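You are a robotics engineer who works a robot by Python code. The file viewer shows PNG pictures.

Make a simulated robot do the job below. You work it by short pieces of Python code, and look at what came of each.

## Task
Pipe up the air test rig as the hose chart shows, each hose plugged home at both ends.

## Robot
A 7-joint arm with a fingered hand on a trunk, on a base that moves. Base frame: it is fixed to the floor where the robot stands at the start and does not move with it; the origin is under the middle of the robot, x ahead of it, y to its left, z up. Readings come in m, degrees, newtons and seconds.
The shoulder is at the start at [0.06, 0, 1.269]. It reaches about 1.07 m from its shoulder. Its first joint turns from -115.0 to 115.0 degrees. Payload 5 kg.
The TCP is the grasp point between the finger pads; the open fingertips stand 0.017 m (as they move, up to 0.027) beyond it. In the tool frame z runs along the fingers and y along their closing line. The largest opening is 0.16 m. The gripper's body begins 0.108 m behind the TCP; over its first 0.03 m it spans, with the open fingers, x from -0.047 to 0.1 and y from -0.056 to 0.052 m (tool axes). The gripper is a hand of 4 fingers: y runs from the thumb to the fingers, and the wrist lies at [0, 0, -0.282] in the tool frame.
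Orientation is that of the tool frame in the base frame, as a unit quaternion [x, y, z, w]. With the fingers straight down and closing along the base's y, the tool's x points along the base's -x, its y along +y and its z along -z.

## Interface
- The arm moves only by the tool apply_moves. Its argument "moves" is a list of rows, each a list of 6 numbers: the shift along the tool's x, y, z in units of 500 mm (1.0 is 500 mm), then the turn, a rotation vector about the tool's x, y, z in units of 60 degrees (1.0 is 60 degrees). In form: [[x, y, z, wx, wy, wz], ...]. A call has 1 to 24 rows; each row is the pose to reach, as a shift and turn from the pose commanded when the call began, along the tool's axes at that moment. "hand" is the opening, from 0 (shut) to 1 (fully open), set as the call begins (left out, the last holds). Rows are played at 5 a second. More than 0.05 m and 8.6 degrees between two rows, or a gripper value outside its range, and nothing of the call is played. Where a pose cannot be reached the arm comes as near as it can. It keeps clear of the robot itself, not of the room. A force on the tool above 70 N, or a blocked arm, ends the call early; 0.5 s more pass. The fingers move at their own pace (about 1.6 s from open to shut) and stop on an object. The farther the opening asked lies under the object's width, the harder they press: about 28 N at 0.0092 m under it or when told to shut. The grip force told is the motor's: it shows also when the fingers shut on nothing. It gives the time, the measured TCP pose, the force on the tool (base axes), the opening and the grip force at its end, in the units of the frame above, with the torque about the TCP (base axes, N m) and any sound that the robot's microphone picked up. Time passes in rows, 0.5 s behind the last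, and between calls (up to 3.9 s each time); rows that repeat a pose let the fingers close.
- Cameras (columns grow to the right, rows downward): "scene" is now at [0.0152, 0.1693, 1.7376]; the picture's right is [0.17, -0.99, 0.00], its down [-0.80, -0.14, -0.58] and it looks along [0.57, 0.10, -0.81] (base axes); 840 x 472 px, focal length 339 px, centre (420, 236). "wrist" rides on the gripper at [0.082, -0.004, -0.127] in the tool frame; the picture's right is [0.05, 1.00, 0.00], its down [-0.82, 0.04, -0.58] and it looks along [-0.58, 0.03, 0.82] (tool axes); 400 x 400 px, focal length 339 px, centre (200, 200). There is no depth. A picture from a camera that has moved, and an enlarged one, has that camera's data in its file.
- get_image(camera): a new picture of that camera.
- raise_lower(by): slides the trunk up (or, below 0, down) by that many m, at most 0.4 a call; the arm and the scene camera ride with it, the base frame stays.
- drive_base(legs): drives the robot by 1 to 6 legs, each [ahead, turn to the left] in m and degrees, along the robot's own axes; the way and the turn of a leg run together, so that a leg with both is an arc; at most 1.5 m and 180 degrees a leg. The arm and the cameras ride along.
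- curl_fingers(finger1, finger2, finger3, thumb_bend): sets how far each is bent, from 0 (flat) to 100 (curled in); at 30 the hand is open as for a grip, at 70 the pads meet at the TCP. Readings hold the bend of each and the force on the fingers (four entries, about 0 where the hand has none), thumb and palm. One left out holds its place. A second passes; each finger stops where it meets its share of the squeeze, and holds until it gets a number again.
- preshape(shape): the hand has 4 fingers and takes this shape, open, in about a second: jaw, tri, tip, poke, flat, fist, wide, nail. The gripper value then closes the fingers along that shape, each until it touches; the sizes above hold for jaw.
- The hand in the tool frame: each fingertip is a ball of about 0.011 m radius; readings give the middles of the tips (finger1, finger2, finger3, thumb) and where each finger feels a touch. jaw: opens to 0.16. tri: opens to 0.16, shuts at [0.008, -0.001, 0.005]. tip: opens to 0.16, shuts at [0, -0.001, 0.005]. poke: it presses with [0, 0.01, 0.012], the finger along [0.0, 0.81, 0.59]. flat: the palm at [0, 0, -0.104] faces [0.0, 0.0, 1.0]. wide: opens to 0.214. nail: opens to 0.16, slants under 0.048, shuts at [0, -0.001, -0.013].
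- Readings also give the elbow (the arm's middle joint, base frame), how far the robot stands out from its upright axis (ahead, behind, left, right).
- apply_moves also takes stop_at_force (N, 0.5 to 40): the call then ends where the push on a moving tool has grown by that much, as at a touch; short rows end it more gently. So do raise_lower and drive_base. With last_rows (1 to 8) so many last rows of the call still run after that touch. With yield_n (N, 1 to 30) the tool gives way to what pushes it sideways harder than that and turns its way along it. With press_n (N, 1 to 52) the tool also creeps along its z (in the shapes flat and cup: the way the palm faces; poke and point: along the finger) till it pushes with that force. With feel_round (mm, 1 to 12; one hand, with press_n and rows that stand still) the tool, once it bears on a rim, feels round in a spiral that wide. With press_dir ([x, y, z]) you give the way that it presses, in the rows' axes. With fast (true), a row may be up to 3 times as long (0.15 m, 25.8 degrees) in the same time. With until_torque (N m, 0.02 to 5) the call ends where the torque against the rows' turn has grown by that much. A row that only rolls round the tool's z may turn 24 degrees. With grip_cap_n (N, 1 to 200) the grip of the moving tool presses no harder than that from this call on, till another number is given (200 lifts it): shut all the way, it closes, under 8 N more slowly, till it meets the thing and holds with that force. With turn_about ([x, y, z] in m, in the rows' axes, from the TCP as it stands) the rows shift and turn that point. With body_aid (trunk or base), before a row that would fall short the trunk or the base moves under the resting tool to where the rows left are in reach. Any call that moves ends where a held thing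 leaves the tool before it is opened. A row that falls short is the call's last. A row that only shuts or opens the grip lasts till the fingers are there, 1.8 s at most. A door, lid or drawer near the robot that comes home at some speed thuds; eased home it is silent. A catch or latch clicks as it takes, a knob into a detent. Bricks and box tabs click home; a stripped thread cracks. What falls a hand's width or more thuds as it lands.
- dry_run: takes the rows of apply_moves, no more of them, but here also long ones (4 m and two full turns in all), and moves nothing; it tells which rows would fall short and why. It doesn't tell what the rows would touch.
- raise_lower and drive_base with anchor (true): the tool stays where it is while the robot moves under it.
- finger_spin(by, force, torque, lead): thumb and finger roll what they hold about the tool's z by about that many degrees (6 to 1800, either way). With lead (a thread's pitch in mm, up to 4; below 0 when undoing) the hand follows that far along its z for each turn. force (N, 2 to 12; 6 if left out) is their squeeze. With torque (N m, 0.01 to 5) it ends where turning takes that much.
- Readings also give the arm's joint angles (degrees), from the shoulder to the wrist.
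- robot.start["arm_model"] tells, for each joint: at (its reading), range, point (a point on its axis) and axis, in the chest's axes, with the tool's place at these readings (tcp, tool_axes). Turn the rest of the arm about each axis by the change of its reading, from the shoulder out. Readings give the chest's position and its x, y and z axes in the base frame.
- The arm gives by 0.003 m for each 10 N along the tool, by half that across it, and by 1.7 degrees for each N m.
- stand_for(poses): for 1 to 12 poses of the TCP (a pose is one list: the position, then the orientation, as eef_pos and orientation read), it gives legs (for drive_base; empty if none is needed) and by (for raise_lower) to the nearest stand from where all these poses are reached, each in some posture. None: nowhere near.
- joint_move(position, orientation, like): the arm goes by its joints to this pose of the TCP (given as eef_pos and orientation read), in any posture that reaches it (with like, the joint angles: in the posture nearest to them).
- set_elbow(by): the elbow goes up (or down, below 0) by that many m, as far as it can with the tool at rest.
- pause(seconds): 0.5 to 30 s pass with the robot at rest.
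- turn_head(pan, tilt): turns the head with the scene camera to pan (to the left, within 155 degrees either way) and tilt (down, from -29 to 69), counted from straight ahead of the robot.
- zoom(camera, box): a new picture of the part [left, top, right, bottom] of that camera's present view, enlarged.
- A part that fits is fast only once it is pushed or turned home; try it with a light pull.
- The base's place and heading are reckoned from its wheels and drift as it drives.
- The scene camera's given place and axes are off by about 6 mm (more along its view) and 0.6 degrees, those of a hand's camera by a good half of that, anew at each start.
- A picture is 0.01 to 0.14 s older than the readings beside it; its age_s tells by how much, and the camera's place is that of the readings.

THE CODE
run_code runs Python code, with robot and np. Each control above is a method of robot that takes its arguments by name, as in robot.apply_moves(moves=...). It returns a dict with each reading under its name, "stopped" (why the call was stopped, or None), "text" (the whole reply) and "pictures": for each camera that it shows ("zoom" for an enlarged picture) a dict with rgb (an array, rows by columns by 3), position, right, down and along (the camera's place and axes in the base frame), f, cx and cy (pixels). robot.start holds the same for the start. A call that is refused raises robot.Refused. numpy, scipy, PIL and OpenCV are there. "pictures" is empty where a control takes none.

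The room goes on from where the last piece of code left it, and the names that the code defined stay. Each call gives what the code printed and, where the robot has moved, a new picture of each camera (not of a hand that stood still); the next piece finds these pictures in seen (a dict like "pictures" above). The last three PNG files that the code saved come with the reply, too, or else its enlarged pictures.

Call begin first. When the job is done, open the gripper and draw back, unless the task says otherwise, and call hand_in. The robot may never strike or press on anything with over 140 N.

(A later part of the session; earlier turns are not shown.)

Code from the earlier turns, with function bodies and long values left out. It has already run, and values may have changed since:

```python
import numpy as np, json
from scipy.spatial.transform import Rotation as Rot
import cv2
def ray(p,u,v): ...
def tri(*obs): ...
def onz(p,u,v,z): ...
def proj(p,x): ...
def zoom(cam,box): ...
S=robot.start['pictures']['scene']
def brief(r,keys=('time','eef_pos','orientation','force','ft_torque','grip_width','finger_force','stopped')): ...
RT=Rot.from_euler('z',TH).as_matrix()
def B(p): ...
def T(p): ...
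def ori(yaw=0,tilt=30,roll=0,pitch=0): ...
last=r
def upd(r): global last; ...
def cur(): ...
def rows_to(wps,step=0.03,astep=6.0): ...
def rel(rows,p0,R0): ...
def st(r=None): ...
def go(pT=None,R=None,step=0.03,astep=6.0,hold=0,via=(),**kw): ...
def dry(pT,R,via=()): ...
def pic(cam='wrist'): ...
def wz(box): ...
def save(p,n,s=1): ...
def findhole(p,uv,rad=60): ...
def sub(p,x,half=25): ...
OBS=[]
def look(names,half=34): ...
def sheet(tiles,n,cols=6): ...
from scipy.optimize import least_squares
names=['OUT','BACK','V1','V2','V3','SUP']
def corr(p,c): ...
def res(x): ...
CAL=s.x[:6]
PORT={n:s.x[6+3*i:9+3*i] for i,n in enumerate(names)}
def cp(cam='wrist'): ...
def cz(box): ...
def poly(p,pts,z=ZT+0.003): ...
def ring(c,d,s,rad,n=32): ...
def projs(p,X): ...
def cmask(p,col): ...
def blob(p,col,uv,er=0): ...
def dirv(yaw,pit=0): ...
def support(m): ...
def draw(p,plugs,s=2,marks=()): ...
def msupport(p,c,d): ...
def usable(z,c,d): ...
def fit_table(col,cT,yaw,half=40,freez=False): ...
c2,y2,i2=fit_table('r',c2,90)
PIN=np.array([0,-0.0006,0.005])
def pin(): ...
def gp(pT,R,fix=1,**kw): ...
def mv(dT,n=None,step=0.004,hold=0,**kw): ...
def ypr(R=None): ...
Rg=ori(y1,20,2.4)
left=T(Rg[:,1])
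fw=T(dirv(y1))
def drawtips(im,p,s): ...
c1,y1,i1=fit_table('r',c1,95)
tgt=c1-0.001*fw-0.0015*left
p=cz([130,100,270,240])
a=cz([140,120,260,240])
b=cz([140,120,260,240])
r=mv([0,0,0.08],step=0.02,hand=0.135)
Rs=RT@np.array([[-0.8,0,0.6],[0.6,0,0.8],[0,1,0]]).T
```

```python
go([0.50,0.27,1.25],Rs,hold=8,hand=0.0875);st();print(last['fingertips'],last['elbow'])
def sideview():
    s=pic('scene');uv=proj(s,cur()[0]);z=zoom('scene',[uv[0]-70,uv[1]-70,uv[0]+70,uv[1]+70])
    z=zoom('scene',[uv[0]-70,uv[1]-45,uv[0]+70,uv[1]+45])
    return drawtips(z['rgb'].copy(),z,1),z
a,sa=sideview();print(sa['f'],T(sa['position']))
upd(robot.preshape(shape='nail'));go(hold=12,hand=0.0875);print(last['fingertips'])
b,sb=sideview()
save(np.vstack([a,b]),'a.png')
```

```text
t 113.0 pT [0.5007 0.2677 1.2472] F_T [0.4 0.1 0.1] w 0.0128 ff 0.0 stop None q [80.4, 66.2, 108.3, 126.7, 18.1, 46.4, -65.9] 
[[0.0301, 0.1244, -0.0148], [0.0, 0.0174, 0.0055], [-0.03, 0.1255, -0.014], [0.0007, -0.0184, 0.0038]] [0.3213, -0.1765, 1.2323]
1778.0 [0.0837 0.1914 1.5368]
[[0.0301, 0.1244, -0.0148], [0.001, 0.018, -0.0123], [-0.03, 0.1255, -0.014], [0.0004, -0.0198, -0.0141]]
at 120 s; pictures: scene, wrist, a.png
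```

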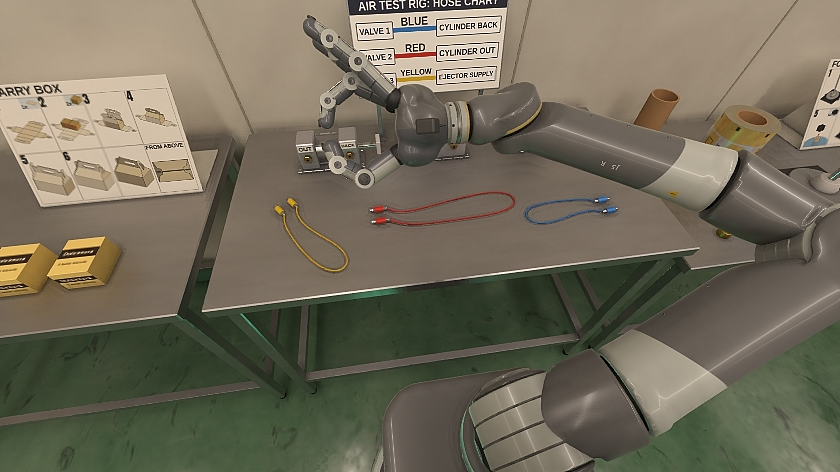

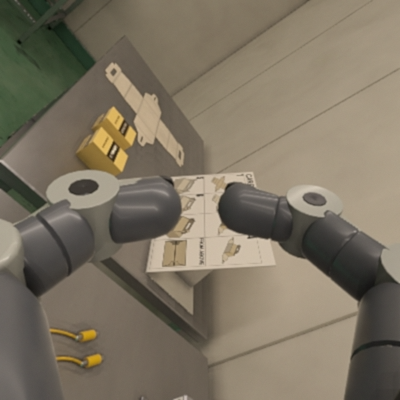

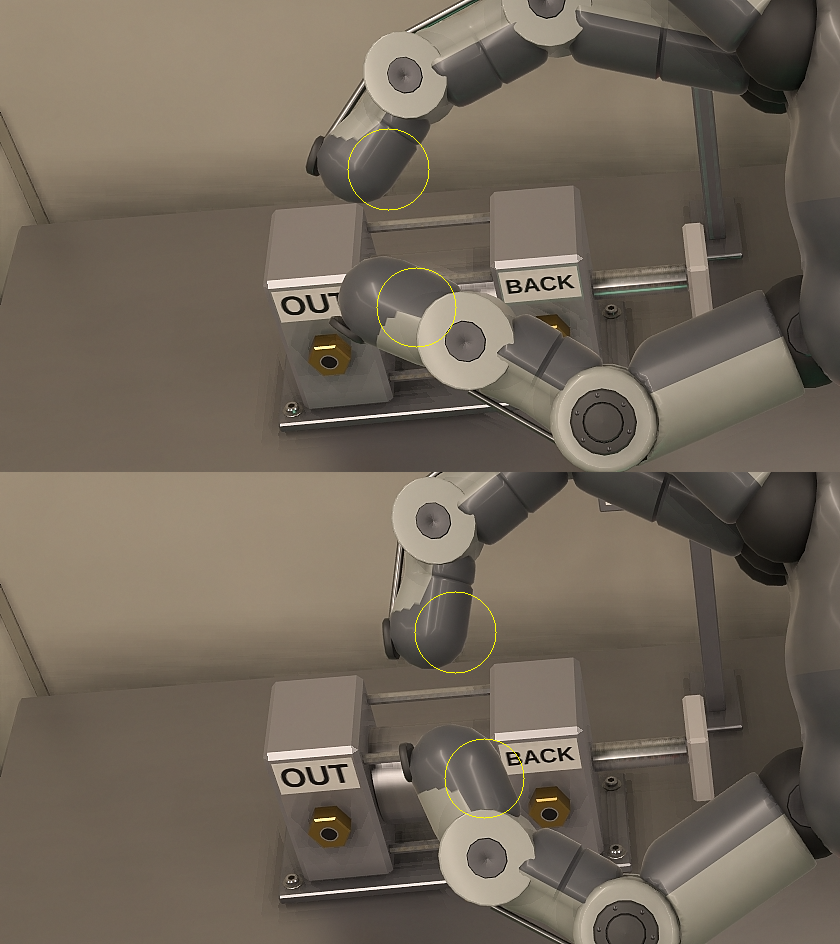

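```python
upd(robot.preshape(shape='tip'))
go([0.62,0.2,1.05],ori(10,15),hand=0.135);st()
go([0.70,0.2,0.95],ori(60,20))
Rg=ori(95,25,0.5)
gp([0.713,0.201,0.892],Rg,hold=4,fix=1);st();print(pin(),ypr(),last['elbow'])
c1,y1,i1=fit_table('r',c1,95);fit_table('r',c1,95,freez=True)
c2,y2,i2=fit_table('r',c2,95)
save(np.hstack([i1,i2]),'a.png',1.5)
```

```text
t 124.5 pT [0.6195 0.2014 1.0524] F_T [ 0.4 -0.4 -0.1] w 0.0217 ff 0.1 stop None q [52.0, 19.2, 82.5, 109.5, -46.4, 65.7, -76.5] 
t 129.5 pT [0.7141 0.2009 0.8971] F_T [ 0.3 -0.   0.1] w 0.0217 ff 0.0 stop None q [40.6, 64.0, 75.2, 89.9, -61.4, 74.1, -170.6] 
[0.7145 0.2031 0.8926] [94.8 25.2  0.5] [0.4449, 0.0247, 1.2257]
plug [0.7163 0.2029 0.8602] yaw 94.5 rms px 0.71
plug [0.7164 0.202  0.8609] yaw 94.4 rms px 0.48
plug [0.6762 0.1993 0.8602] yaw 94.7 rms px 0.57
at 130 s; pictures: scene, wrist, a.png
```

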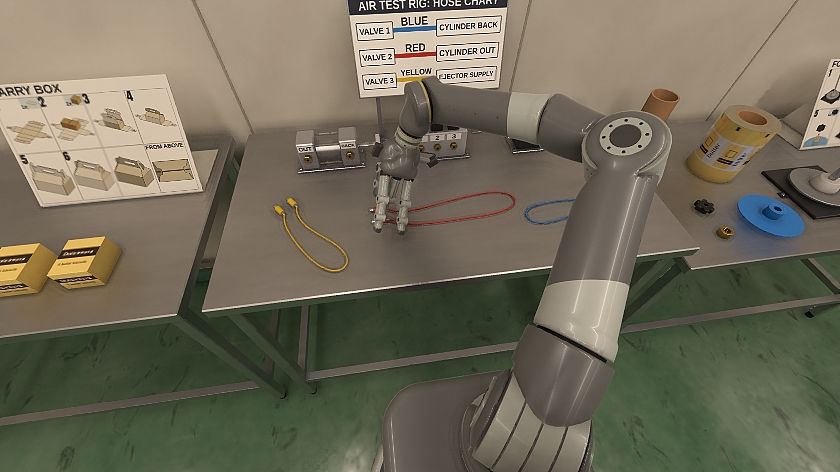

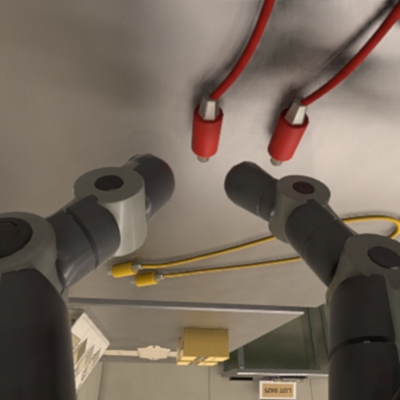

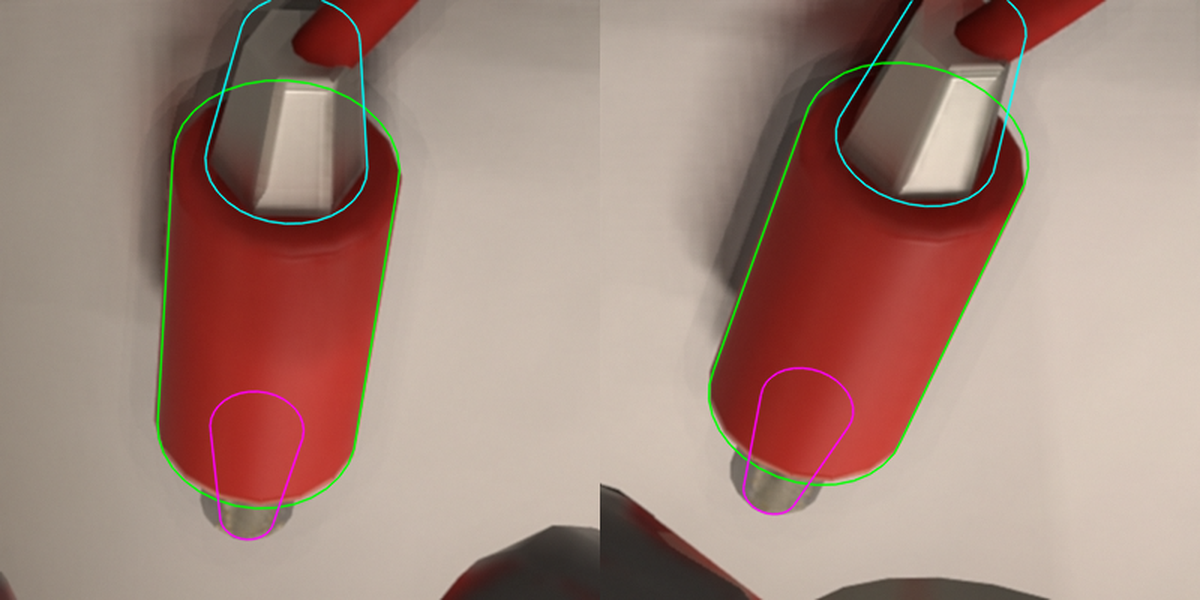

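```python
zf=wz([130,100,270,240]);pf=cur()[0]+cur()[1]@PIN
def res2(x):
    q=corr(zf,x[:6]);e=(proj(q,pf)-np.array([401.5,472])/2)/zf['f']*0.155/0.0002
    return np.r_[res(x)/3,e]
s=least_squares(res2,np.r_[CAL,np.concatenate([PORT[n] for n in names])],x_scale=1e-3)
CAL=s.x[:6];print('cal',CAL[:3],np.degrees(CAL[3:]),'rms mm',np.sqrt(np.mean(s.fun[:-8]**2))*0.9)
PORT={n:s.x[6+3*i:9+3*i] for i,n in enumerate(names)}
for n in names: print(n,PORT[n])
c1,y1,i1=fit_table('r',c1,95,freez=True)
d=c1-pin();print(d)
r=mv([d[0],d[1],-0.015],step=0.005,hold=2);print(pin())
r=mv([0,0,-0.018],step=0.001,stop_at_force=3.5);st();print(pin(),r['finger forces'],r['fingertips'])
p=cz([130,100,270,240]);save(drawtips(draw(p,[(B(c1),dirv(y1))],2),p,2),'a.png')
```

```text
cal [ 0.0016 -0.0001  0.0059] [ 0.654  -0.5727  0.154 ] rms mm 0.4859818794131324
OUT [0.8899 0.3923 0.8997]
BACK [0.8897 0.2732 0.9001]
V1 [0.8914 0.0626 0.8992]
V2 [0.8912 0.0128 0.8994]
V3 [ 0.8911 -0.037   0.8995]
SUP [ 0.8906 -0.2873  0.8993]
plug [0.7118 0.2045 0.8612] yaw 93.5 rms px 0.54
[-0.0027  0.0014 -0.0313]
[0.7136 0.2049 0.8765]
t 134.4 pT [0.7121 0.2015 0.8704] F_T [0.8 0.2 0.6] w 0.0216 ff 0.0 stop stopped in row 14: the force on the tool changed by as much as was asked; the commanded pose now lies on the row's line, as far along as the tool got q [40.4, 65.6, 73.5, 91.2, -62.0, 71.0, -169.4] 
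[0.7124 0.2037 0.8659] [0.0, 0.1, 0.0, 0.0, 1.3, 0.1] [[0.0299, 0.1222, -0.0126], [-0.0002, 0.0213, 0.0061], [-0.0299, 0.1248, -0.0145], [-0.0003, -0.0242, 0.0038]]
at 134 s; pictures: scene, wrist, a.png
```

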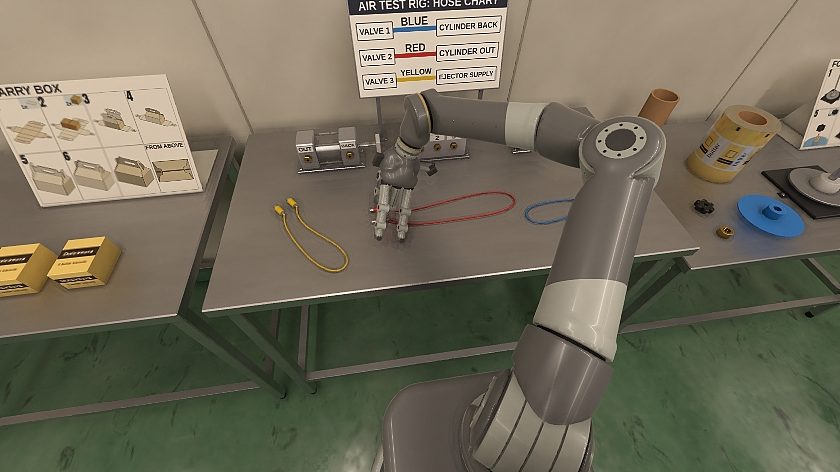

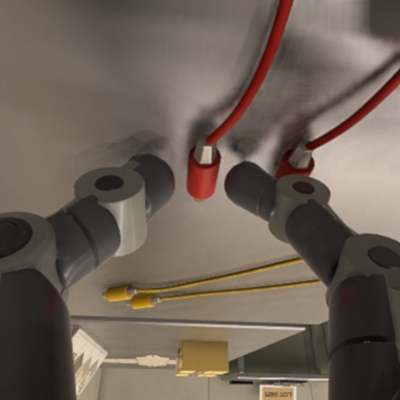

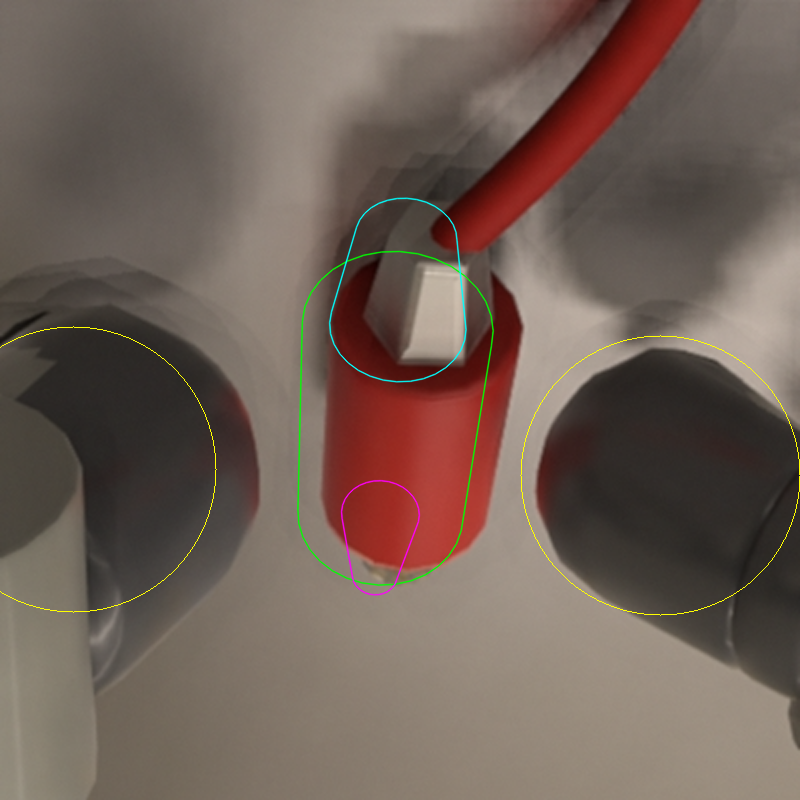

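```python
L=[]
for m,z,uv,_ in OBS[::3]+[(0,zf,0,0)]:
    p0,R0=z['tool'];C=np.array([z['right'],z['down'],z['along']]).T
    L.append(np.r_[R0.T@(z['position']-p0)*1000,np.degrees(Rot.from_matrix(R0.T@C).as_rotvec())])
L=np.array(L);print(L.round(2));print(L.mean(0),L.std(0))
for i in range(3):
    r=mv([0,0,-0.001],n=1,hold=3);st();print(pin(),ypr(),r['finger forces'],r['fingertips'])
    if r['force'][2]>8:break
print(r['text'])
```

```text
[[  82.46   -4.88 -129.43  -27.92  -26.71   84.01]
 [  82.07   -4.7  -127.83  -28.19  -26.65   84.28]
 [  80.91   -4.31 -127.29  -28.13  -26.53   84.09]
 [  83.     -4.91 -128.2   -28.08  -26.57   84.1 ]
 [  82.01   -6.02 -127.77  -28.27  -26.8    83.91]
 [  80.06   -5.17 -127.66  -27.93  -26.69   84.12]
 [  82.57   -4.7  -127.59  -28.31  -26.67   84.09]
 [  81.22   -5.12 -127.58  -28.21  -26.78   83.9 ]
 [  81.29   -5.54 -129.36  -27.95  -26.69   84.07]
 [  82.04   -4.02 -127.97  -27.93  -26.82   84.06]
 [  81.23   -4.58 -126.38  -28.14  -26.68   83.9 ]
 [  82.07   -5.   -127.61  -28.1   -26.75   84.07]]
[  81.744    -4.9135 -127.8877  -28.0961  -26.6968   84.0487] [0.7863 0.5081 0.7976 0.1309 0.0829 0.1035]
t 135.3 pT [0.712  0.203  0.8714] F_T [ 0.5 -0.8  2.6] w 0.0216 ff 0.1 stop None q [40.4, 65.6, 73.5, 91.4, -62.0, 70.8, -169.1] 
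[0.7124 0.2052 0.8669] [94.6 25.2  0.4] [0.0, 0.0, 0.0, 0.1, 2.5, 0.0] [[0.0299, 0.1222, -0.0126], [-0.0002, 0.0213, 0.0061], [-0.0299, 0.1248, -0.0145], [-0.0003, -0.0242, 0.0038]]
t 136.2 pT [0.7122 0.2031 0.8712] F_T [ 0.2 -0.4  4.4] w 0.0213 ff 0.0 stop None q [40.4, 65.6, 73.5, 91.4, -62.0, 70.6, -169.2] 
[0.7126 0.2052 0.8667] [94.8 25.2  0.2] [0.0, 0.0, 0.0, 0.0, 4.4, 0.0] [[0.0299, 0.1222, -0.0126], [-0.0002, 0.0213, 0.0061], [-0.0299, 0.1248, -0.0145], [0.0003, -0.0227, 0.0039]]
t 137.1 pT [0.7126 0.2031 0.8709] F_T [0.4 0.1 6.6] w 0.022 ff 0.0 stop None q [40.4, 65.7, 73.5, 91.4, -62.0, 70.5, -169.2] 
[0.713  0.2053 0.8664] [94.7 25.2  0.1] [0.1, 0.0, 0.0, 0.1, 5.8, 0.1] [[0.0299, 0.1222, -0.0126], [-0.0002, 0.0213, 0.0061], [-0.0299, 0.1248, -0.0145], [0.0003, -0.0227, 0.0039]]
time: 137.1
eef_pos: [0.57, 0.4734, 0.8709]
orientation: [0.839, -0.499, -0.188, -0.111]
force: [0.9, 0.6, 5.7]
mean force: [0.3, 0.25, 6.58]
ft_torque: [0.09, -0.12, 0.04]
grip_width: 0.022
finger_force: 0.0
shape: tip
bend: [2.0, 65.0, 2.0, 64.0]
finger forces: [0.1, 0.0, 0.0, 0.1, 5.8, 0.1]
fingertips: [[0.0299, 0.1222, -0.0126], [-0.0002, 0.0213, 0.0061], [-0.0299, 0.1248, -0.0145], [0.0003, -0.0227, 0.0039]]
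touch: [-, -, -, [0.008, -0.0259, 0.0186]]
joint angles: [40.4, 65.7, 73.5, 91.4, -62.0, 70.5, -169.2]
elbow: [0.447, 0.0277, 1.2155]
joints allow a turn about the tool's z of: [360.0, 0.0]
trunk travel left (down, up): [-0.674, 0.316]
robot x, y, heading: [0.0425, 0.0686, 23.7]
stands out: [0.727, 0.302, 0.345, 0.345]
chest position: [0.0412, 0.0666, 1.0641]
chest axes: [[0.9151, 0.4032, 0.0003], [-0.4032, 0.9151, 0.0001], [-0.0002, -0.0002, 1.0]]
head pan, tilt: [-7.9, 52.1]
at 137 s; pictures: scene, wrist
```

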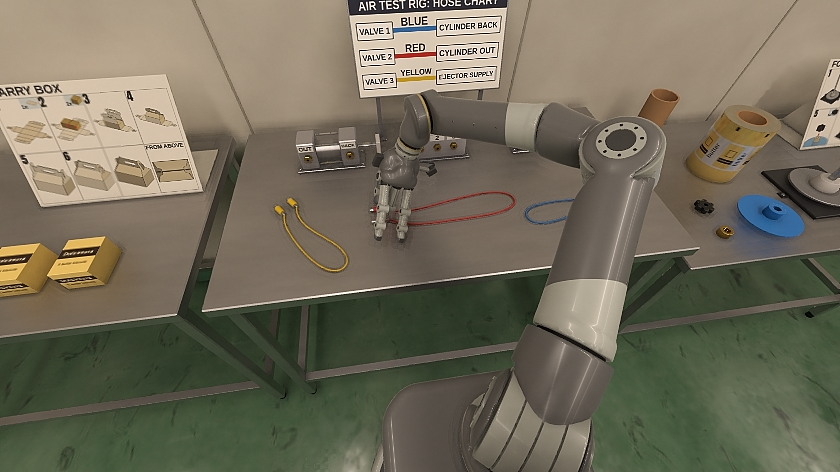

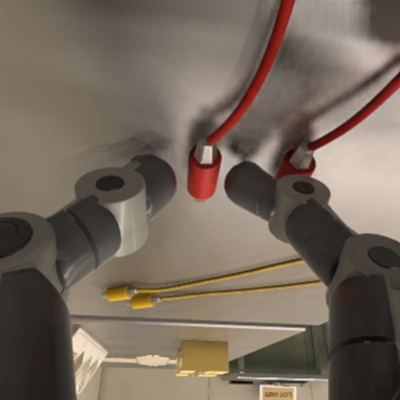

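```python
r=mv([0,0,0.035],step=0.007,hold=1)
CP0=np.array([0.0818,-0.0045,-0.1275]);CR0=Rot.from_rotvec(np.radians(L.mean(0)[3:])).as_matrix()
def corr(p,c):
    p0,R0=p['tool']
    if 'raw' not in p: p['raw']=(np.array(p['position']),np.array([p['right'],p['down'],p['along']]).T)
    pc,C=p['raw'];u,s_,vt=np.linalg.svd(C);C=u@vt
    R1=C@CR0.T;Rm=R1@Rot.from_rotvec(0.3*Rot.from_matrix(R1.T@R0).as_rotvec()).as_matrix()
    pm=(p0+pc-Rm@CP0)/2
    q=dict(p);Cm=Rm@CR0;q['position']=pm+Rm@CP0+Cm@c[:3];q['right'],q['down'],q['along']=(Cm@Rot.from_rotvec(c[3:6]).as_matrix()).T;q['tm']=(pm,Rm)
    return q
def res2(x):
    q=corr(zf,x[:6]);e=(proj(q,q['tm'][0]+q['tm'][1]@PIN)-np.array([401.5,472])/2)/zf['f']*0.155/0.0003
    return np.r_[res(x)[:-6]/2.5,x[:3]/0.004,x[3:6]/0.007,e]
s=least_squares(res2,np.r_[CAL,np.concatenate([PORT[n] for n in names])],x_scale=1e-3)
CAL=s.x[:6];print('cal',CAL[:3],np.degrees(CAL[3:]),'rms mm',np.sqrt(np.mean(s.fun[:-8]**2))*0.75,s.fun[-2:])
PORT={n:s.x[6+3*i:9+3*i] for i,n in enumerate(names)}
for n in names: print(n,PORT[n])
def drawtips(im,p,s):
    p0,R0=p.get('tm',cur())
    for k in (1,3):
        X=p0+R0@np.array(last['fingertips'][k]);uv=proj(p,X)*s
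        cv2.circle(im,(int(uv[0]),int(uv[1])),int(0.011*p['f']*s/((X-p['position'])@p['along'])),(255,255,0),1)
    return im
Rg=ori(94.5,0,-1)
gp([0.674,0.2,0.895],Rg,hold=3,fix=1);st();print(pin(),ypr(),last['elbow'])
c2,y2,i2=fit_table('r',c2,95,freez=True)
p=cz([130,100,270,240]);save(np.hstack([i2,drawtips(p['rgb'].copy(),p,1)]),'a.png',1.5)
print('foot',T(onz(S,304,396,0)),T(onz(S,537,338,0)))
```

```text
cal [ 0.0003 -0.0006  0.0039] [ 0.4693 -0.2837 -0.116 ] rms mm 0.3178581825344248 [0.1461 0.2612]
OUT [0.8889 0.3925 0.9002]
BACK [0.889  0.2731 0.901 ]
V1 [0.8903 0.0629 0.8998]
V2 [0.8903 0.0129 0.9002]
V3 [ 0.8903 -0.0369  0.9005]
SUP [ 0.8904 -0.2871  0.9   ]
t 141.1 pT [0.6736 0.2007 0.9003] F_T [ 0.2 -0.1 -0.2] w 0.0208 ff 0.0 stop None q [29.1, 49.0, 66.4, 97.3, -71.5, 78.6, -155.8] 
[0.6742 0.2007 0.8953] [94.4  0.1 -1. ] [0.4038, 0.0995, 1.308]
plug [0.6699 0.2018 0.8643] yaw 94.0 rms px 0.56
foot [0.5231 0.6013 0.    ] [ 0.5094 -0.5846  0.    ]
at 141 s; pictures: scene, wrist, a.png
```

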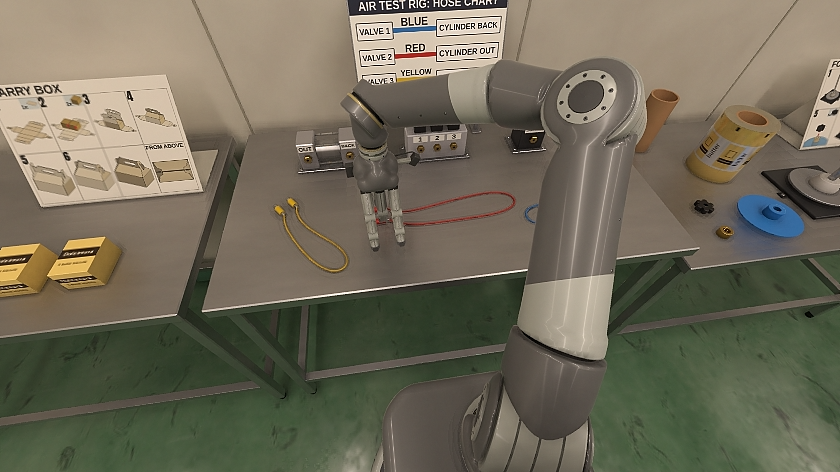

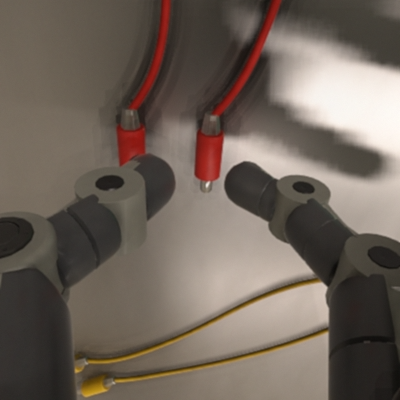

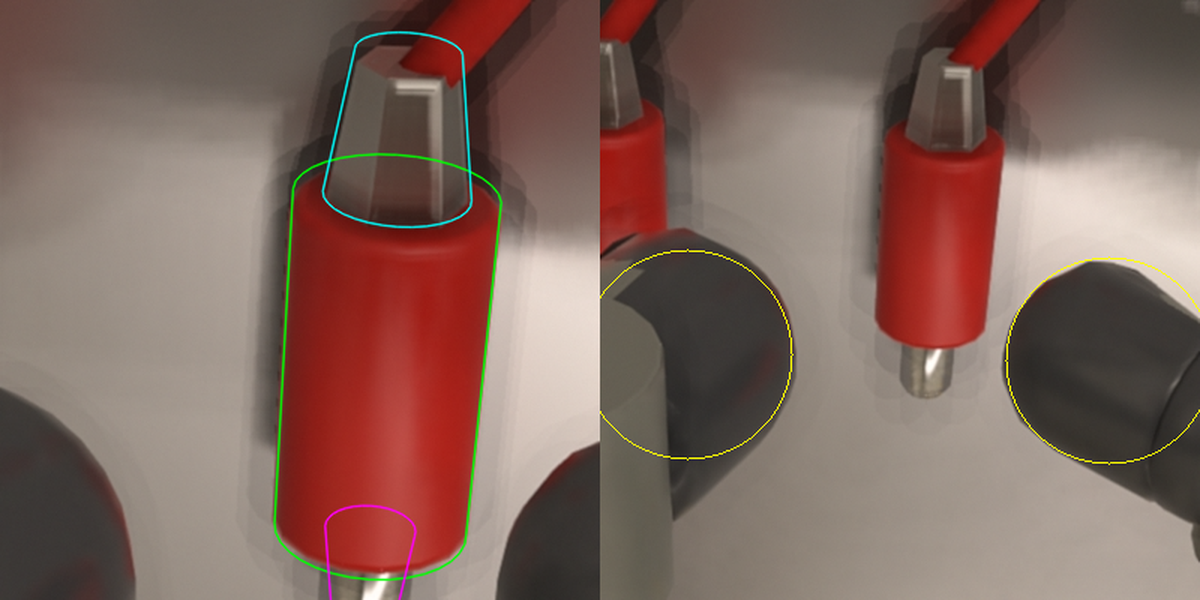

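```python
ZT=0.8505;ZP=0.8578;RB,LB,LN,LF=0.00727,0.027,0.011,0.0104
c2,y2,i2=fit_table('r',c2,94)
d=c2-pin();print(d)
r=mv([d[0]-0.001,d[1]-0.001,-0.018],step=0.005,hold=2);print(pin())
r=mv([0,0,-0.018],step=0.001,stop_at_force=3.5);st();print(pin(),r['finger forces'],r['fingertips'])
a=cz([130,100,270,240])
r=upd(robot.apply_moves(moves=[[0]*6]*10,hand=0.0,press_n=4));print(r['text'])
b=cz([130,100,270,240])
save(np.hstack([a['rgb'],b['rgb']]),'a.png',1.5)
```

```text
plug [0.6694 0.2051 0.8578] yaw 93.9 rms px 0.61
[-0.0048  0.0044 -0.0375]
[0.6665 0.2048 0.8775]
t 145.8 pT [0.6662 0.2051 0.8691] F_T [-0.6  0.6  0.4] w 0.0211 ff 0.2 stop stopped in row 14: the force on the tool changed by as much as was asked; the commanded pose now lies on the row's line, as far along as the tool got q [28.0, 50.7, 64.6, 99.4, -72.6, 75.0, -152.2] 
[0.6669 0.2052 0.8641] [0.0, 0.6, 0.0, 0.1, 0.0, 0.1] [[0.0299, 0.1222, -0.0126], [-0.0002, 0.0213, 0.0061], [-0.0299, 0.1248, -0.0145], [-0.0004, -0.0227, 0.0037]]
time: 148.6
eef_pos: [0.5273, 0.4564, 0.8686]
orientation: [0.858, -0.514, 0.004, -0.009]
force: [0.8, -0.3, 3.4]
mean force: [0.03, -0.14, 3.38]
ft_torque: [0.0, 0.0, 0.02]
grip_width: 0.0086
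finger_force: 27.7
shape: tip
bend: [27.0, 69.0, 27.0, 68.0]
finger forces: [0.0, 23.8, 0.1, 0.1, 24.0, 0.0]
fingertips: [[0.0302, 0.095, 0.0048], [0.0002, 0.0137, 0.0058], [-0.0299, 0.0937, 0.0055], [0.0008, -0.0152, 0.0036]]
touch: [-, [0.0003, 0.0069, 0.0082], -, [-0.0008, -0.0057, 0.0069]]
joint angles: [28.0, 50.7, 64.5, 99.4, -72.6, 74.9, -152.1]
elbow: [0.4087, 0.1024, 1.2973]
joints allow a turn about the tool's z of: [360.0, -20.0]
trunk travel left (down, up): [-0.675, 0.315]
robot x, y, heading: [0.0425, 0.0686, 23.7]
stands out: [0.674, 0.302, 0.345, 0.345]
chest position: [0.0412, 0.0686, 1.0656]
chest axes: [[0.9151, 0.4032, 0.0001], [-0.4032, 0.9151, 0.0], [-0.0001, 0.0, 1.0]]
head pan, tilt: [-7.9, 52.1]
at 149 s; pictures: scene, wrist, a.png
```

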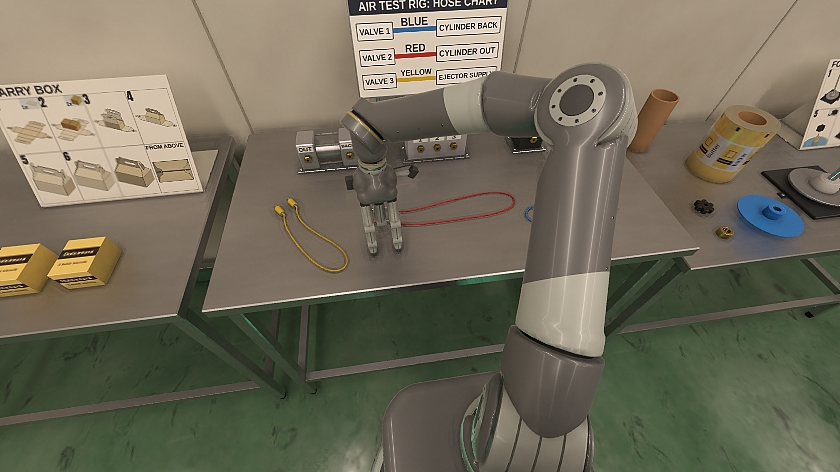

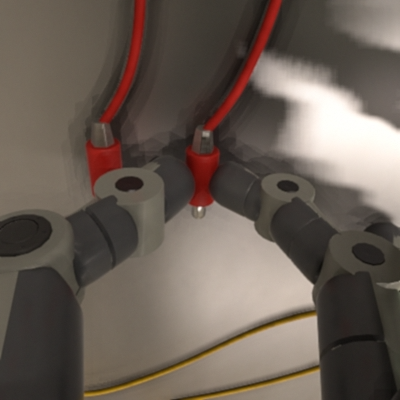

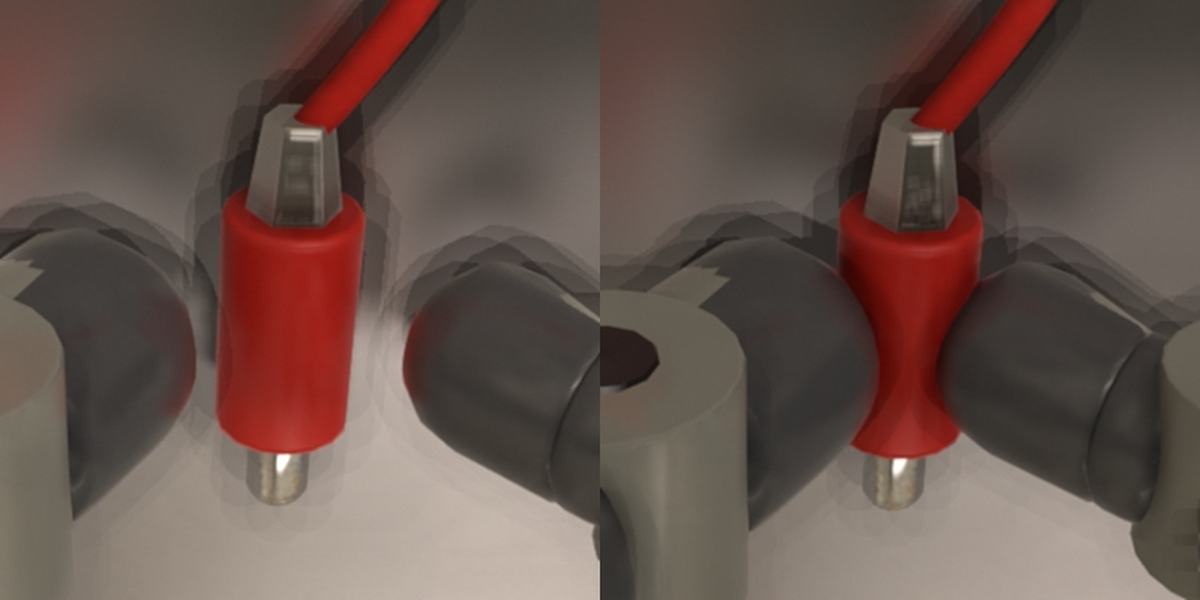

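```python
r=mv([0,0,0.016],step=0.004,hold=2);st();print(r['finger forces'],r['fingertips'],r.get('touch'))
a=cz([130,100,270,240])
r=upd(robot.pause(seconds=8));st();print(r['finger forces'],r['fingertips'],r.get('touch'))
b=cz([130,100,270,240])
save(np.hstack([a['rgb'],b['rgb']]),'a.png',1.5)
```

```text
t 149.9 pT [0.6666 0.2055 0.8828] F_T [-0.8 -0.3 -0.2] w 0.0086 ff 27.8 stop None q [28.4, 49.5, 65.2, 98.9, -71.6, 76.2, -153.5] 
[0.0, 22.1, 0.1, 0.0, 22.4, 0.1] [[0.0302, 0.095, 0.0048], [0.0002, 0.0137, 0.0058], [-0.0299, 0.0937, 0.0055], [0.0008, -0.0152, 0.0036]] [None, [0.0003, 0.0075, 0.0078], None, [-0.0002, -0.0059, 0.0071]]
t 157.9 pT [0.6666 0.2056 0.8827] F_T [ 0.  -0.1 -0.2] w 0.0086 ff 27.3 stop None q [28.4, 49.5, 65.2, 98.9, -71.6, 76.2, -153.4] 
[0.0, 22.1, 0.0, 0.0, 22.4, 0.0] [[0.0302, 0.095, 0.0048], [0.0002, 0.0137, 0.0058], [-0.0299, 0.0937, 0.0055], [0.0008, -0.0152, 0.0036]] [None, [-0.0006, 0.0069, 0.0078], None, [0.0005, -0.0067, 0.0074]]
at 158 s; pictures: scene, wrist, a.png
```

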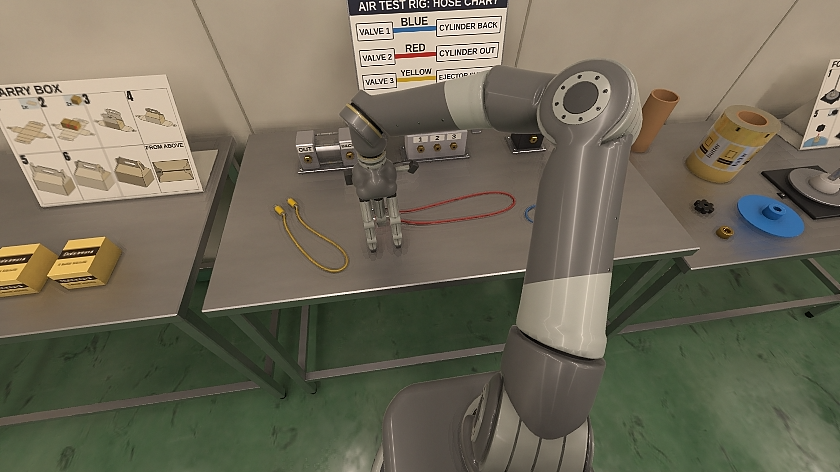

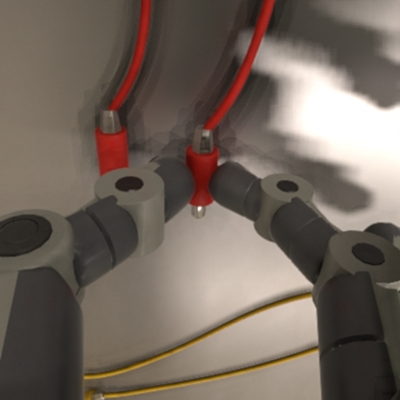

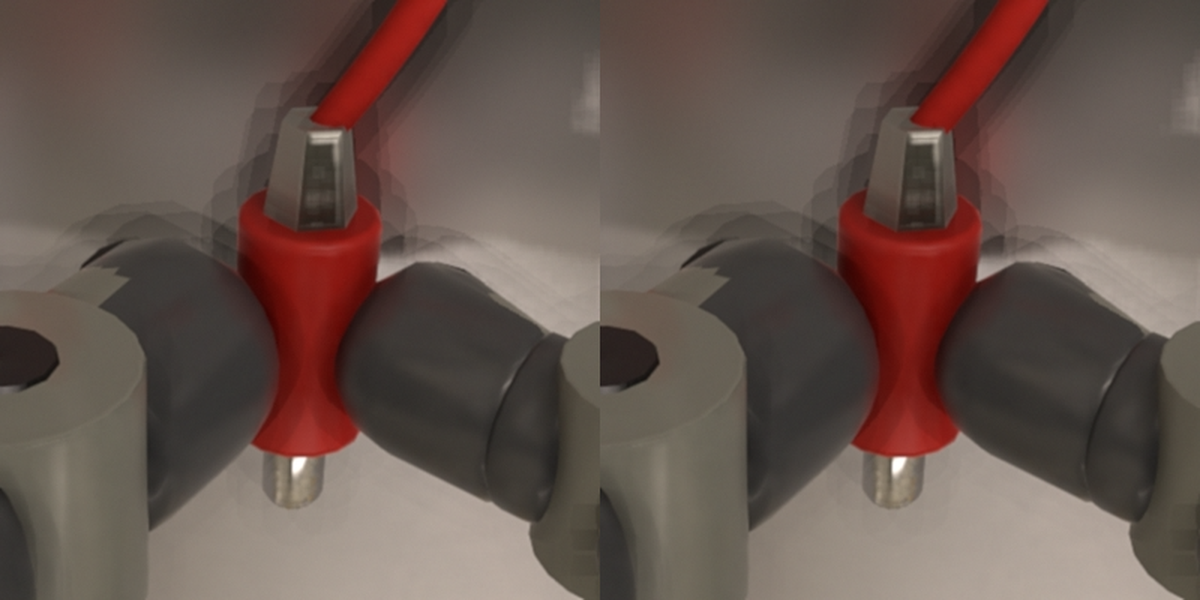

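```python
r=upd(robot.curl_fingers(finger1=0,finger3=0));print(r['text'])
r=upd(robot.pause(seconds=1));st();print(r['finger forces'],r['fingertips'],r.get('touch'))
a=cz([130,100,270,240])
save(np.hstack([a['rgb'],b['rgb']]),'a.png',1.5)
```

```text
time: 158.9
eef_pos: [0.527, 0.4571, 0.8827]
orientation: [0.858, -0.514, 0.004, -0.008]
force: [-0.1, 0.0, -0.1]
mean force: [0.32, 0.08, -0.25]
ft_torque: [-0.01, 0.01, 0.03]
grip_width: 0.1298
finger_force: 22.7
shape: fingers
bend: [0.0, 69.0, 2.0, 68.0]
finger forces: [0.1, 22.6, 0.0, 0.0, 23.1, 0.0]
fingertips: [[0.0307, 0.1254, -0.0149], [0.0002, 0.0137, 0.0058], [-0.03, 0.1258, -0.0149], [0.0008, -0.0152, 0.0036]]
touch: [-, [-0.0001, 0.007, 0.0078], -, [0.0005, -0.0062, 0.0071]]
joint angles: [28.4, 49.5, 65.2, 98.9, -71.6, 76.2, -153.5]
elbow: [0.403, 0.1036, 1.3022]
trunk travel left (down, up): [-0.675, 0.315]
robot x, y, heading: [0.0425, 0.0686, 23.7]
stands out: [0.674, 0.302, 0.345, 0.345]
chest position: [0.0413, 0.0687, 1.0656]
chest axes: [[0.9151, 0.4032, -0.0001], [-0.4032, 0.9151, -0.0001], [0.0001, 0.0001, 1.0]]
head pan, tilt: [-7.9, 52.1]
t 159.9 pT [0.6666 0.2056 0.8827] F_T [-0.1  0.1  0.2] w 0.1294 ff 22.7 stop None q [28.4, 49.5, 65.2, 98.9, -71.6, 76.2, -153.4] 
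[0.0, 22.6, 0.0, 0.1, 23.1, 0.0] [[0.0307, 0.1254, -0.0149], [0.0002, 0.0137, 0.0058], [-0.0306, 0.1261, -0.0158], [0.0008, -0.0152, 0.0036]] [None, [0.0006, 0.0068, 0.0083], None, [0.0001, -0.0057, 0.0072]]
at 160 s; pictures: scene, wrist, a.png
```

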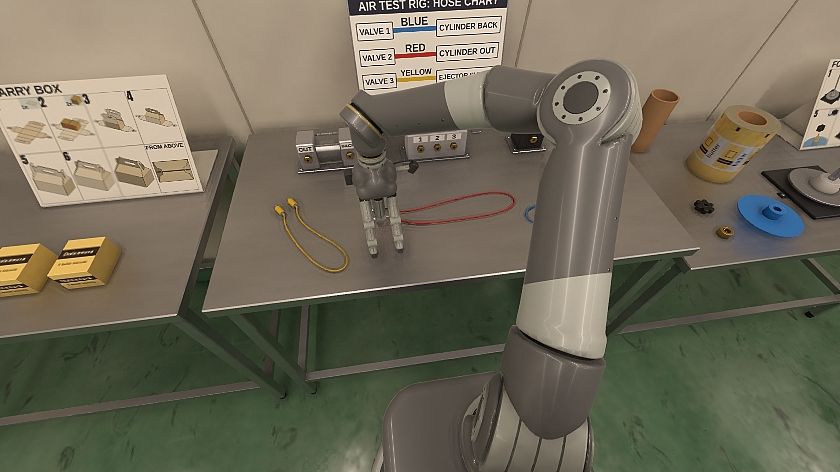

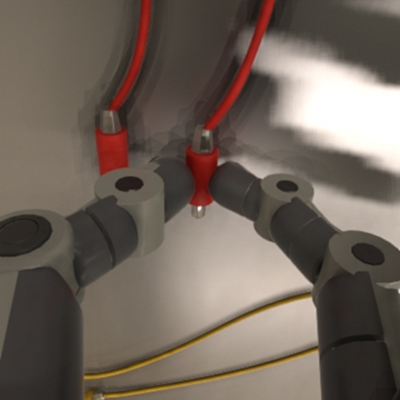

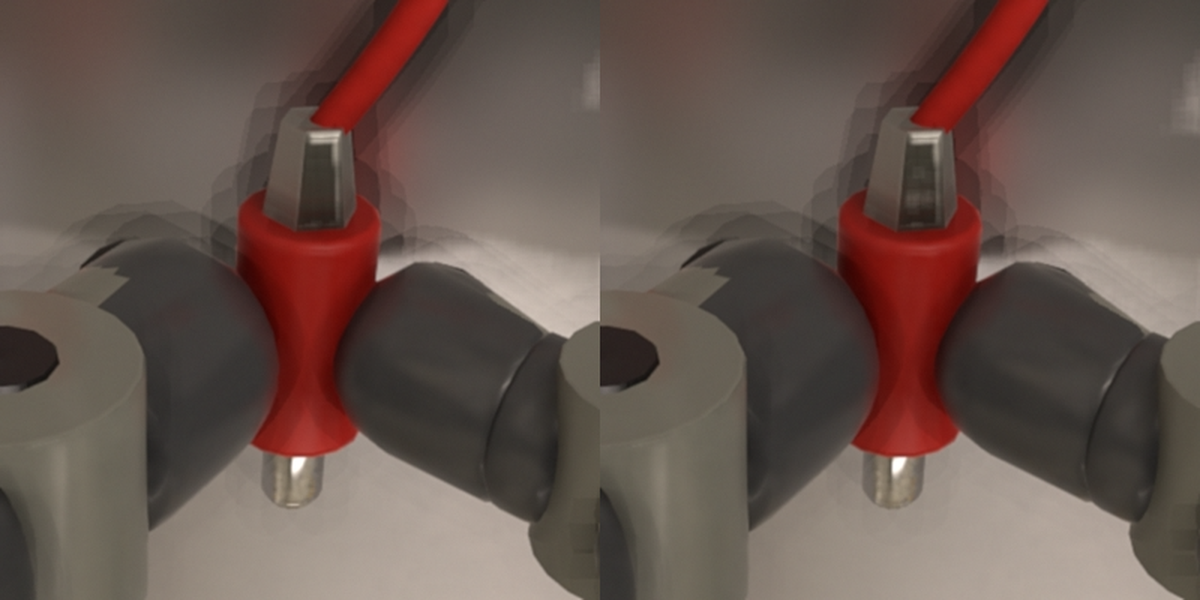

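```python
gp([0.585,0.20,0.878],ori(70,0,-1),step=0.015,astep=4,hold=2);st();print(pin())
r=mv([0,0,-0.02],step=0.0015,stop_at_force=2);st();print(pin(),r['finger forces'])
r=upd(robot.curl_fingers(finger2=64,thumb_bend=64));print(r['shape'],r['bend'],r['fingertips'],r['finger forces'])
r=mv([0,0,0.04],step=0.006,hold=1);st()
```

```text
t 162.7 pT [0.5861 0.2016 0.8828] F_T [-0.2  0.1 -0.5] w 0.1294 ff 22.9 stop None q [34.6, 41.6, 69.1, 113.9, -66.3, 68.5, -121.3] 
[0.5868 0.2014 0.8778]
t 165.7 pT [0.5851 0.2002 0.8692] F_T [ 0.4 -1.1  0.3] w 0.1294 ff 23.0 stop stopped in row 12: the force on the tool changed by as much as was asked; the commanded pose now lies on the row's line, as far along as the tool got q [33.6, 42.7, 67.4, 114.4, -67.3, 66.8, -119.7] 
[0.5857 0.2    0.8642] [0.0, 22.5, 0.1, 0.0, 23.3, 0.0]
fingers [0.0, 64.0, 1.0, 64.0] [[0.0307, 0.1254, -0.0149], [-0.0001, 0.0232, 0.0063], [-0.0306, 0.1261, -0.0158], [-0.0007, -0.025, 0.0045]] [0.1, 2.3, 0.0, 0.0, 0.1, 0.0]
t 168.7 pT [0.5857 0.2009 0.9087] F_T [ 0.2 -0.1 -0.3] w 0.1392 ff 0.1 stop None q [36.1, 39.3, 71.0, 112.8, -63.9, 70.8, -123.9]
at 169 s; pictures: scene, wrist
```

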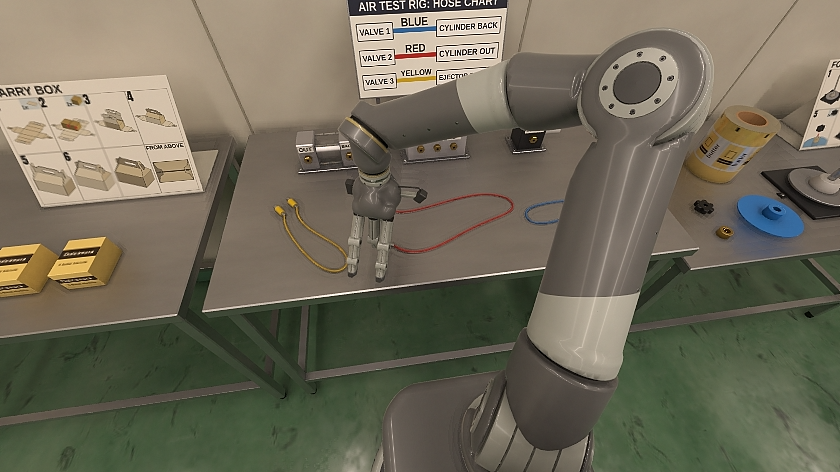

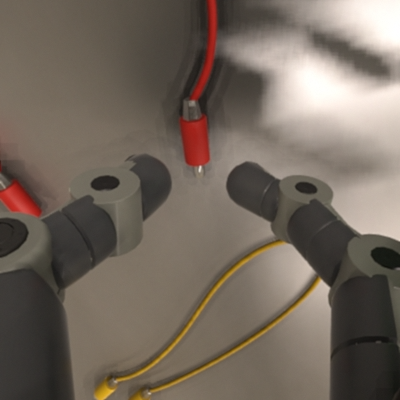

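```python
go([0.62,0.15,1.0],ori(20,10))
r=upd(robot.preshape(shape='tip'))
r=upd(robot.drive_base(legs=[[0.06,0]]));st();print(r['robot x, y, heading'],r['stands out'])
OBS_old=OBS;OBS=[];P0=dict(PORT);tl=[]
for pT,R in [([0.82,0.013,0.92],ori(0,25)),([0.82,0.07,0.93],ori(-20,20)),([0.83,0.013,0.95],ori(0,0))]:
    go(pT,R,hold=4,hand=0.7);st();tl+=look(['V1','V2','V3'])
for n in ['V1','V2','V3']:
    x,e=tri(*[(corr(z,CAL),*uv) for m,z,uv,_ in OBS if m==n]);print(n,T(x),T(x)-PORT[n],e)
go([0.71,0.2,0.92],ori(90,0,-1),hold=8,hand=0.135);st()
```

```text
t 173.4 pT [0.6802 0.1493 1.0002] F_T [0.1 0.1 0.9] w 0.1601 ff 0.1 stop None q [53.0, 25.4, 77.9, 112.0, -49.1, 64.9, -89.8] 
[0.0981, 0.0892, 23.6] [0.605, 0.302, 0.345, 0.345]
t 175.8 pT [0.8201 0.0134 0.9212] F_T [0.5 0.1 0.2] w 0.112 ff 0.1 stop None q [46.8, 35.6, 55.6, 107.2, -63.3, 40.1, -63.4] 
t 177.5 pT [0.8224 0.0705 0.9298] F_T [-0.  -0.   0.2] w 0.1121 ff 0.0 stop None q [29.5, 34.5, 47.4, 100.0, -64.4, 55.0, -43.2] 
t 179.4 pT [0.8286 0.0126 0.948 ] F_T [ 0.  -0.5  0.2] w 0.1121 ff 0.0 stop None q [31.7, 46.1, 48.6, 76.0, -59.5, 86.6, -97.5] 
V1 [0.8892 0.0621 0.9007] [-0.0012 -0.0008  0.0009] [0.0003, 0.0005, 0.0002]
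V2 [0.8893 0.0125 0.9009] [-0.001  -0.0004  0.0008] [0.0003, 0.0005, 0.0002]
V3 [ 0.8895 -0.0371  0.9012] [-0.0008 -0.0001  0.0007] [0.0003, 0.0004, 0.0002]
t 184.1 pT [0.7095 0.2003 0.9204] F_T [ 0.1  0.  -0.1] w 0.0219 ff 0.2 stop None q [30.4, 43.2, 66.3, 101.2, -66.5, 76.9, -151.1]
at 184 s; pictures: scene, wrist, 240_zoom.png, 241_zoom.png, 242_zoom.png
```

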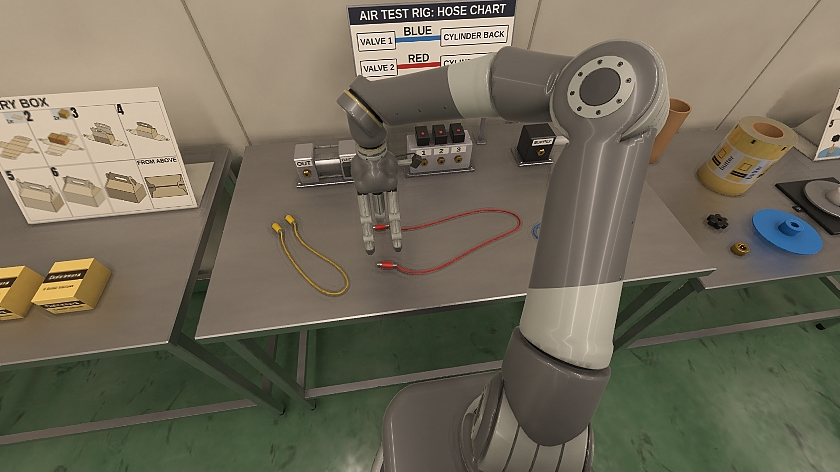

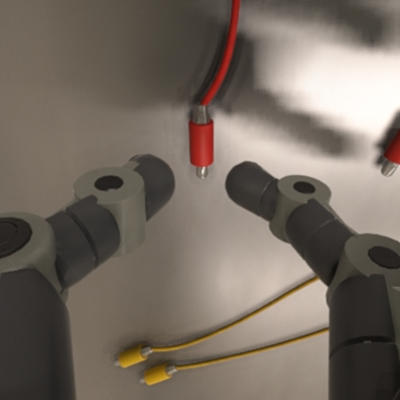

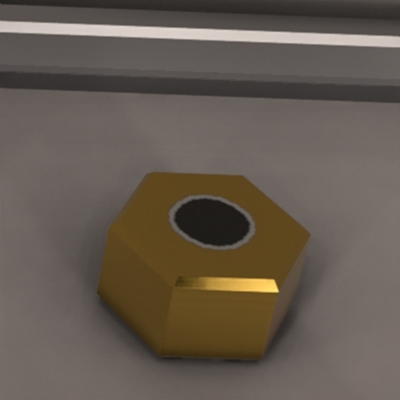

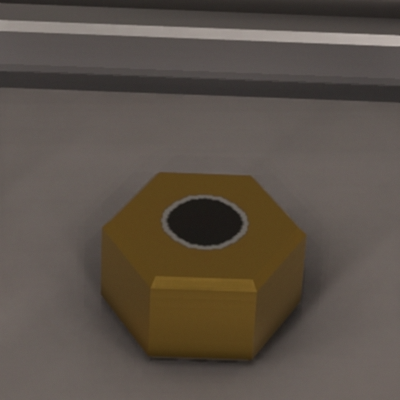

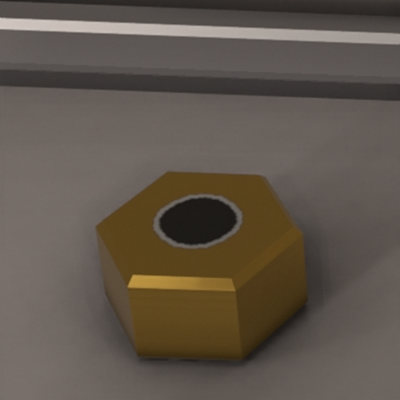

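```python
for n in names: PORT[n]=PORT[n]+np.array([-0.0008,-0.0004,0]);PORT[n][2]=0.9004
def align(col,c,yaw,back=0.002,side=0.0,tilt=0):
    c,yaw,im=fit_table(col,c,yaw)
    fw=T(dirv(yaw));lf=np.array([-fw[1],fw[0],0]);t=c-back*fw+side*lf
    gp([t[0],t[1],0.886],ori(yaw,tilt,-1),hold=3,fix=0,step=0.015)
    c,yaw2,im=fit_table(col,c,yaw)
    t=c-back*fw+side*lf
    z=cp();pm,Rm=z['tm'];d=t-T(pm+Rm@PIN);print('corr',d,ypr())
    mv([d[0],d[1],0.872-pin()[2]],step=0.005,hold=1)
    r=mv([0,0,-0.016],step=0.001,stop_at_force=3.5);st();print(pin(),r['finger forces'])
    return c,yaw2,cz([130,100,270,240])
def pinch():
    r=upd(robot.apply_moves(moves=[[0]*6]*10,hand=0.0,press_n=4));st();print(pin(),r['finger forces'],r.get('touch'))
    return cz([130,100,270,240])
def lift():
    r=mv([0,0,0.016],step=0.004,hold=1);st()
    if r['stopped']: return cz([130,100,270,240])
    r=upd(robot.curl_fingers(finger1=0,finger3=0));print(r['finger forces'],r['fingertips'],r.get('touch'))
    return cz([130,100,270,240])
p=cp();c=T(onz(p,202,143,ZP))
c,yaw,a=align('r',c,90)
b=pinch()
g=lift()
save(np.hstack([a['rgb'],b['rgb'],g['rgb']]),'a.png',1.2)
```

```text
plug [0.711  0.2064 0.8578] yaw 93.7 rms px 0.62
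plug [0.7104 0.2069 0.8578] yaw 93.6 rms px 0.58
corr [-0.0003  0.0009 -0.0273] [93.8  0.3 -0.7]
t 188.9 pT [0.7101 0.2056 0.8686] F_T [-0.6  0.6  1.2] w 0.0218 ff 0.0 stop stopped in row 11: the force on the tool changed by as much as was asked; the commanded pose now lies on the row's line, as far along as the tool got q [28.8, 48.3, 64.0, 102.6, -69.8, 72.5, -150.5] 
[0.7107 0.2057 0.8636] [0.0, 1.1, 0.1, 0.0, 0.0, 0.0]
t 192.3 pT [0.7103 0.2042 0.869 ] F_T [ 0.1 -0.3  4.5] w 0.009 ff 5.6 stop None q [28.9, 48.2, 64.0, 102.7, -69.8, 72.3, -150.5] 
[0.711  0.2043 0.864 ] [0.0, 5.9, 0.0, 0.1, 5.5, 0.0] [None, [-0.0012, 0.0059, 0.0087], None, [0.0005, -0.0075, 0.0083]]
t 193.4 pT [0.7099 0.2045 0.884 ] F_T [-0.3 -0.4 -0.7] w 0.0083 ff 5.0 stop None q [29.2, 47.0, 64.9, 102.2, -68.7, 73.8, -151.8] 
[0.0, 0.0, 0.0, 0.0, 0.0, 0.0] [[0.03, 0.1258, -0.0154], [-0.0001, 0.009, 0.0049], [-0.0296, 0.1147, -0.0066], [0.0004, -0.0137, 0.002]] None
at 194 s; pictures: scene, wrist, a.png
```

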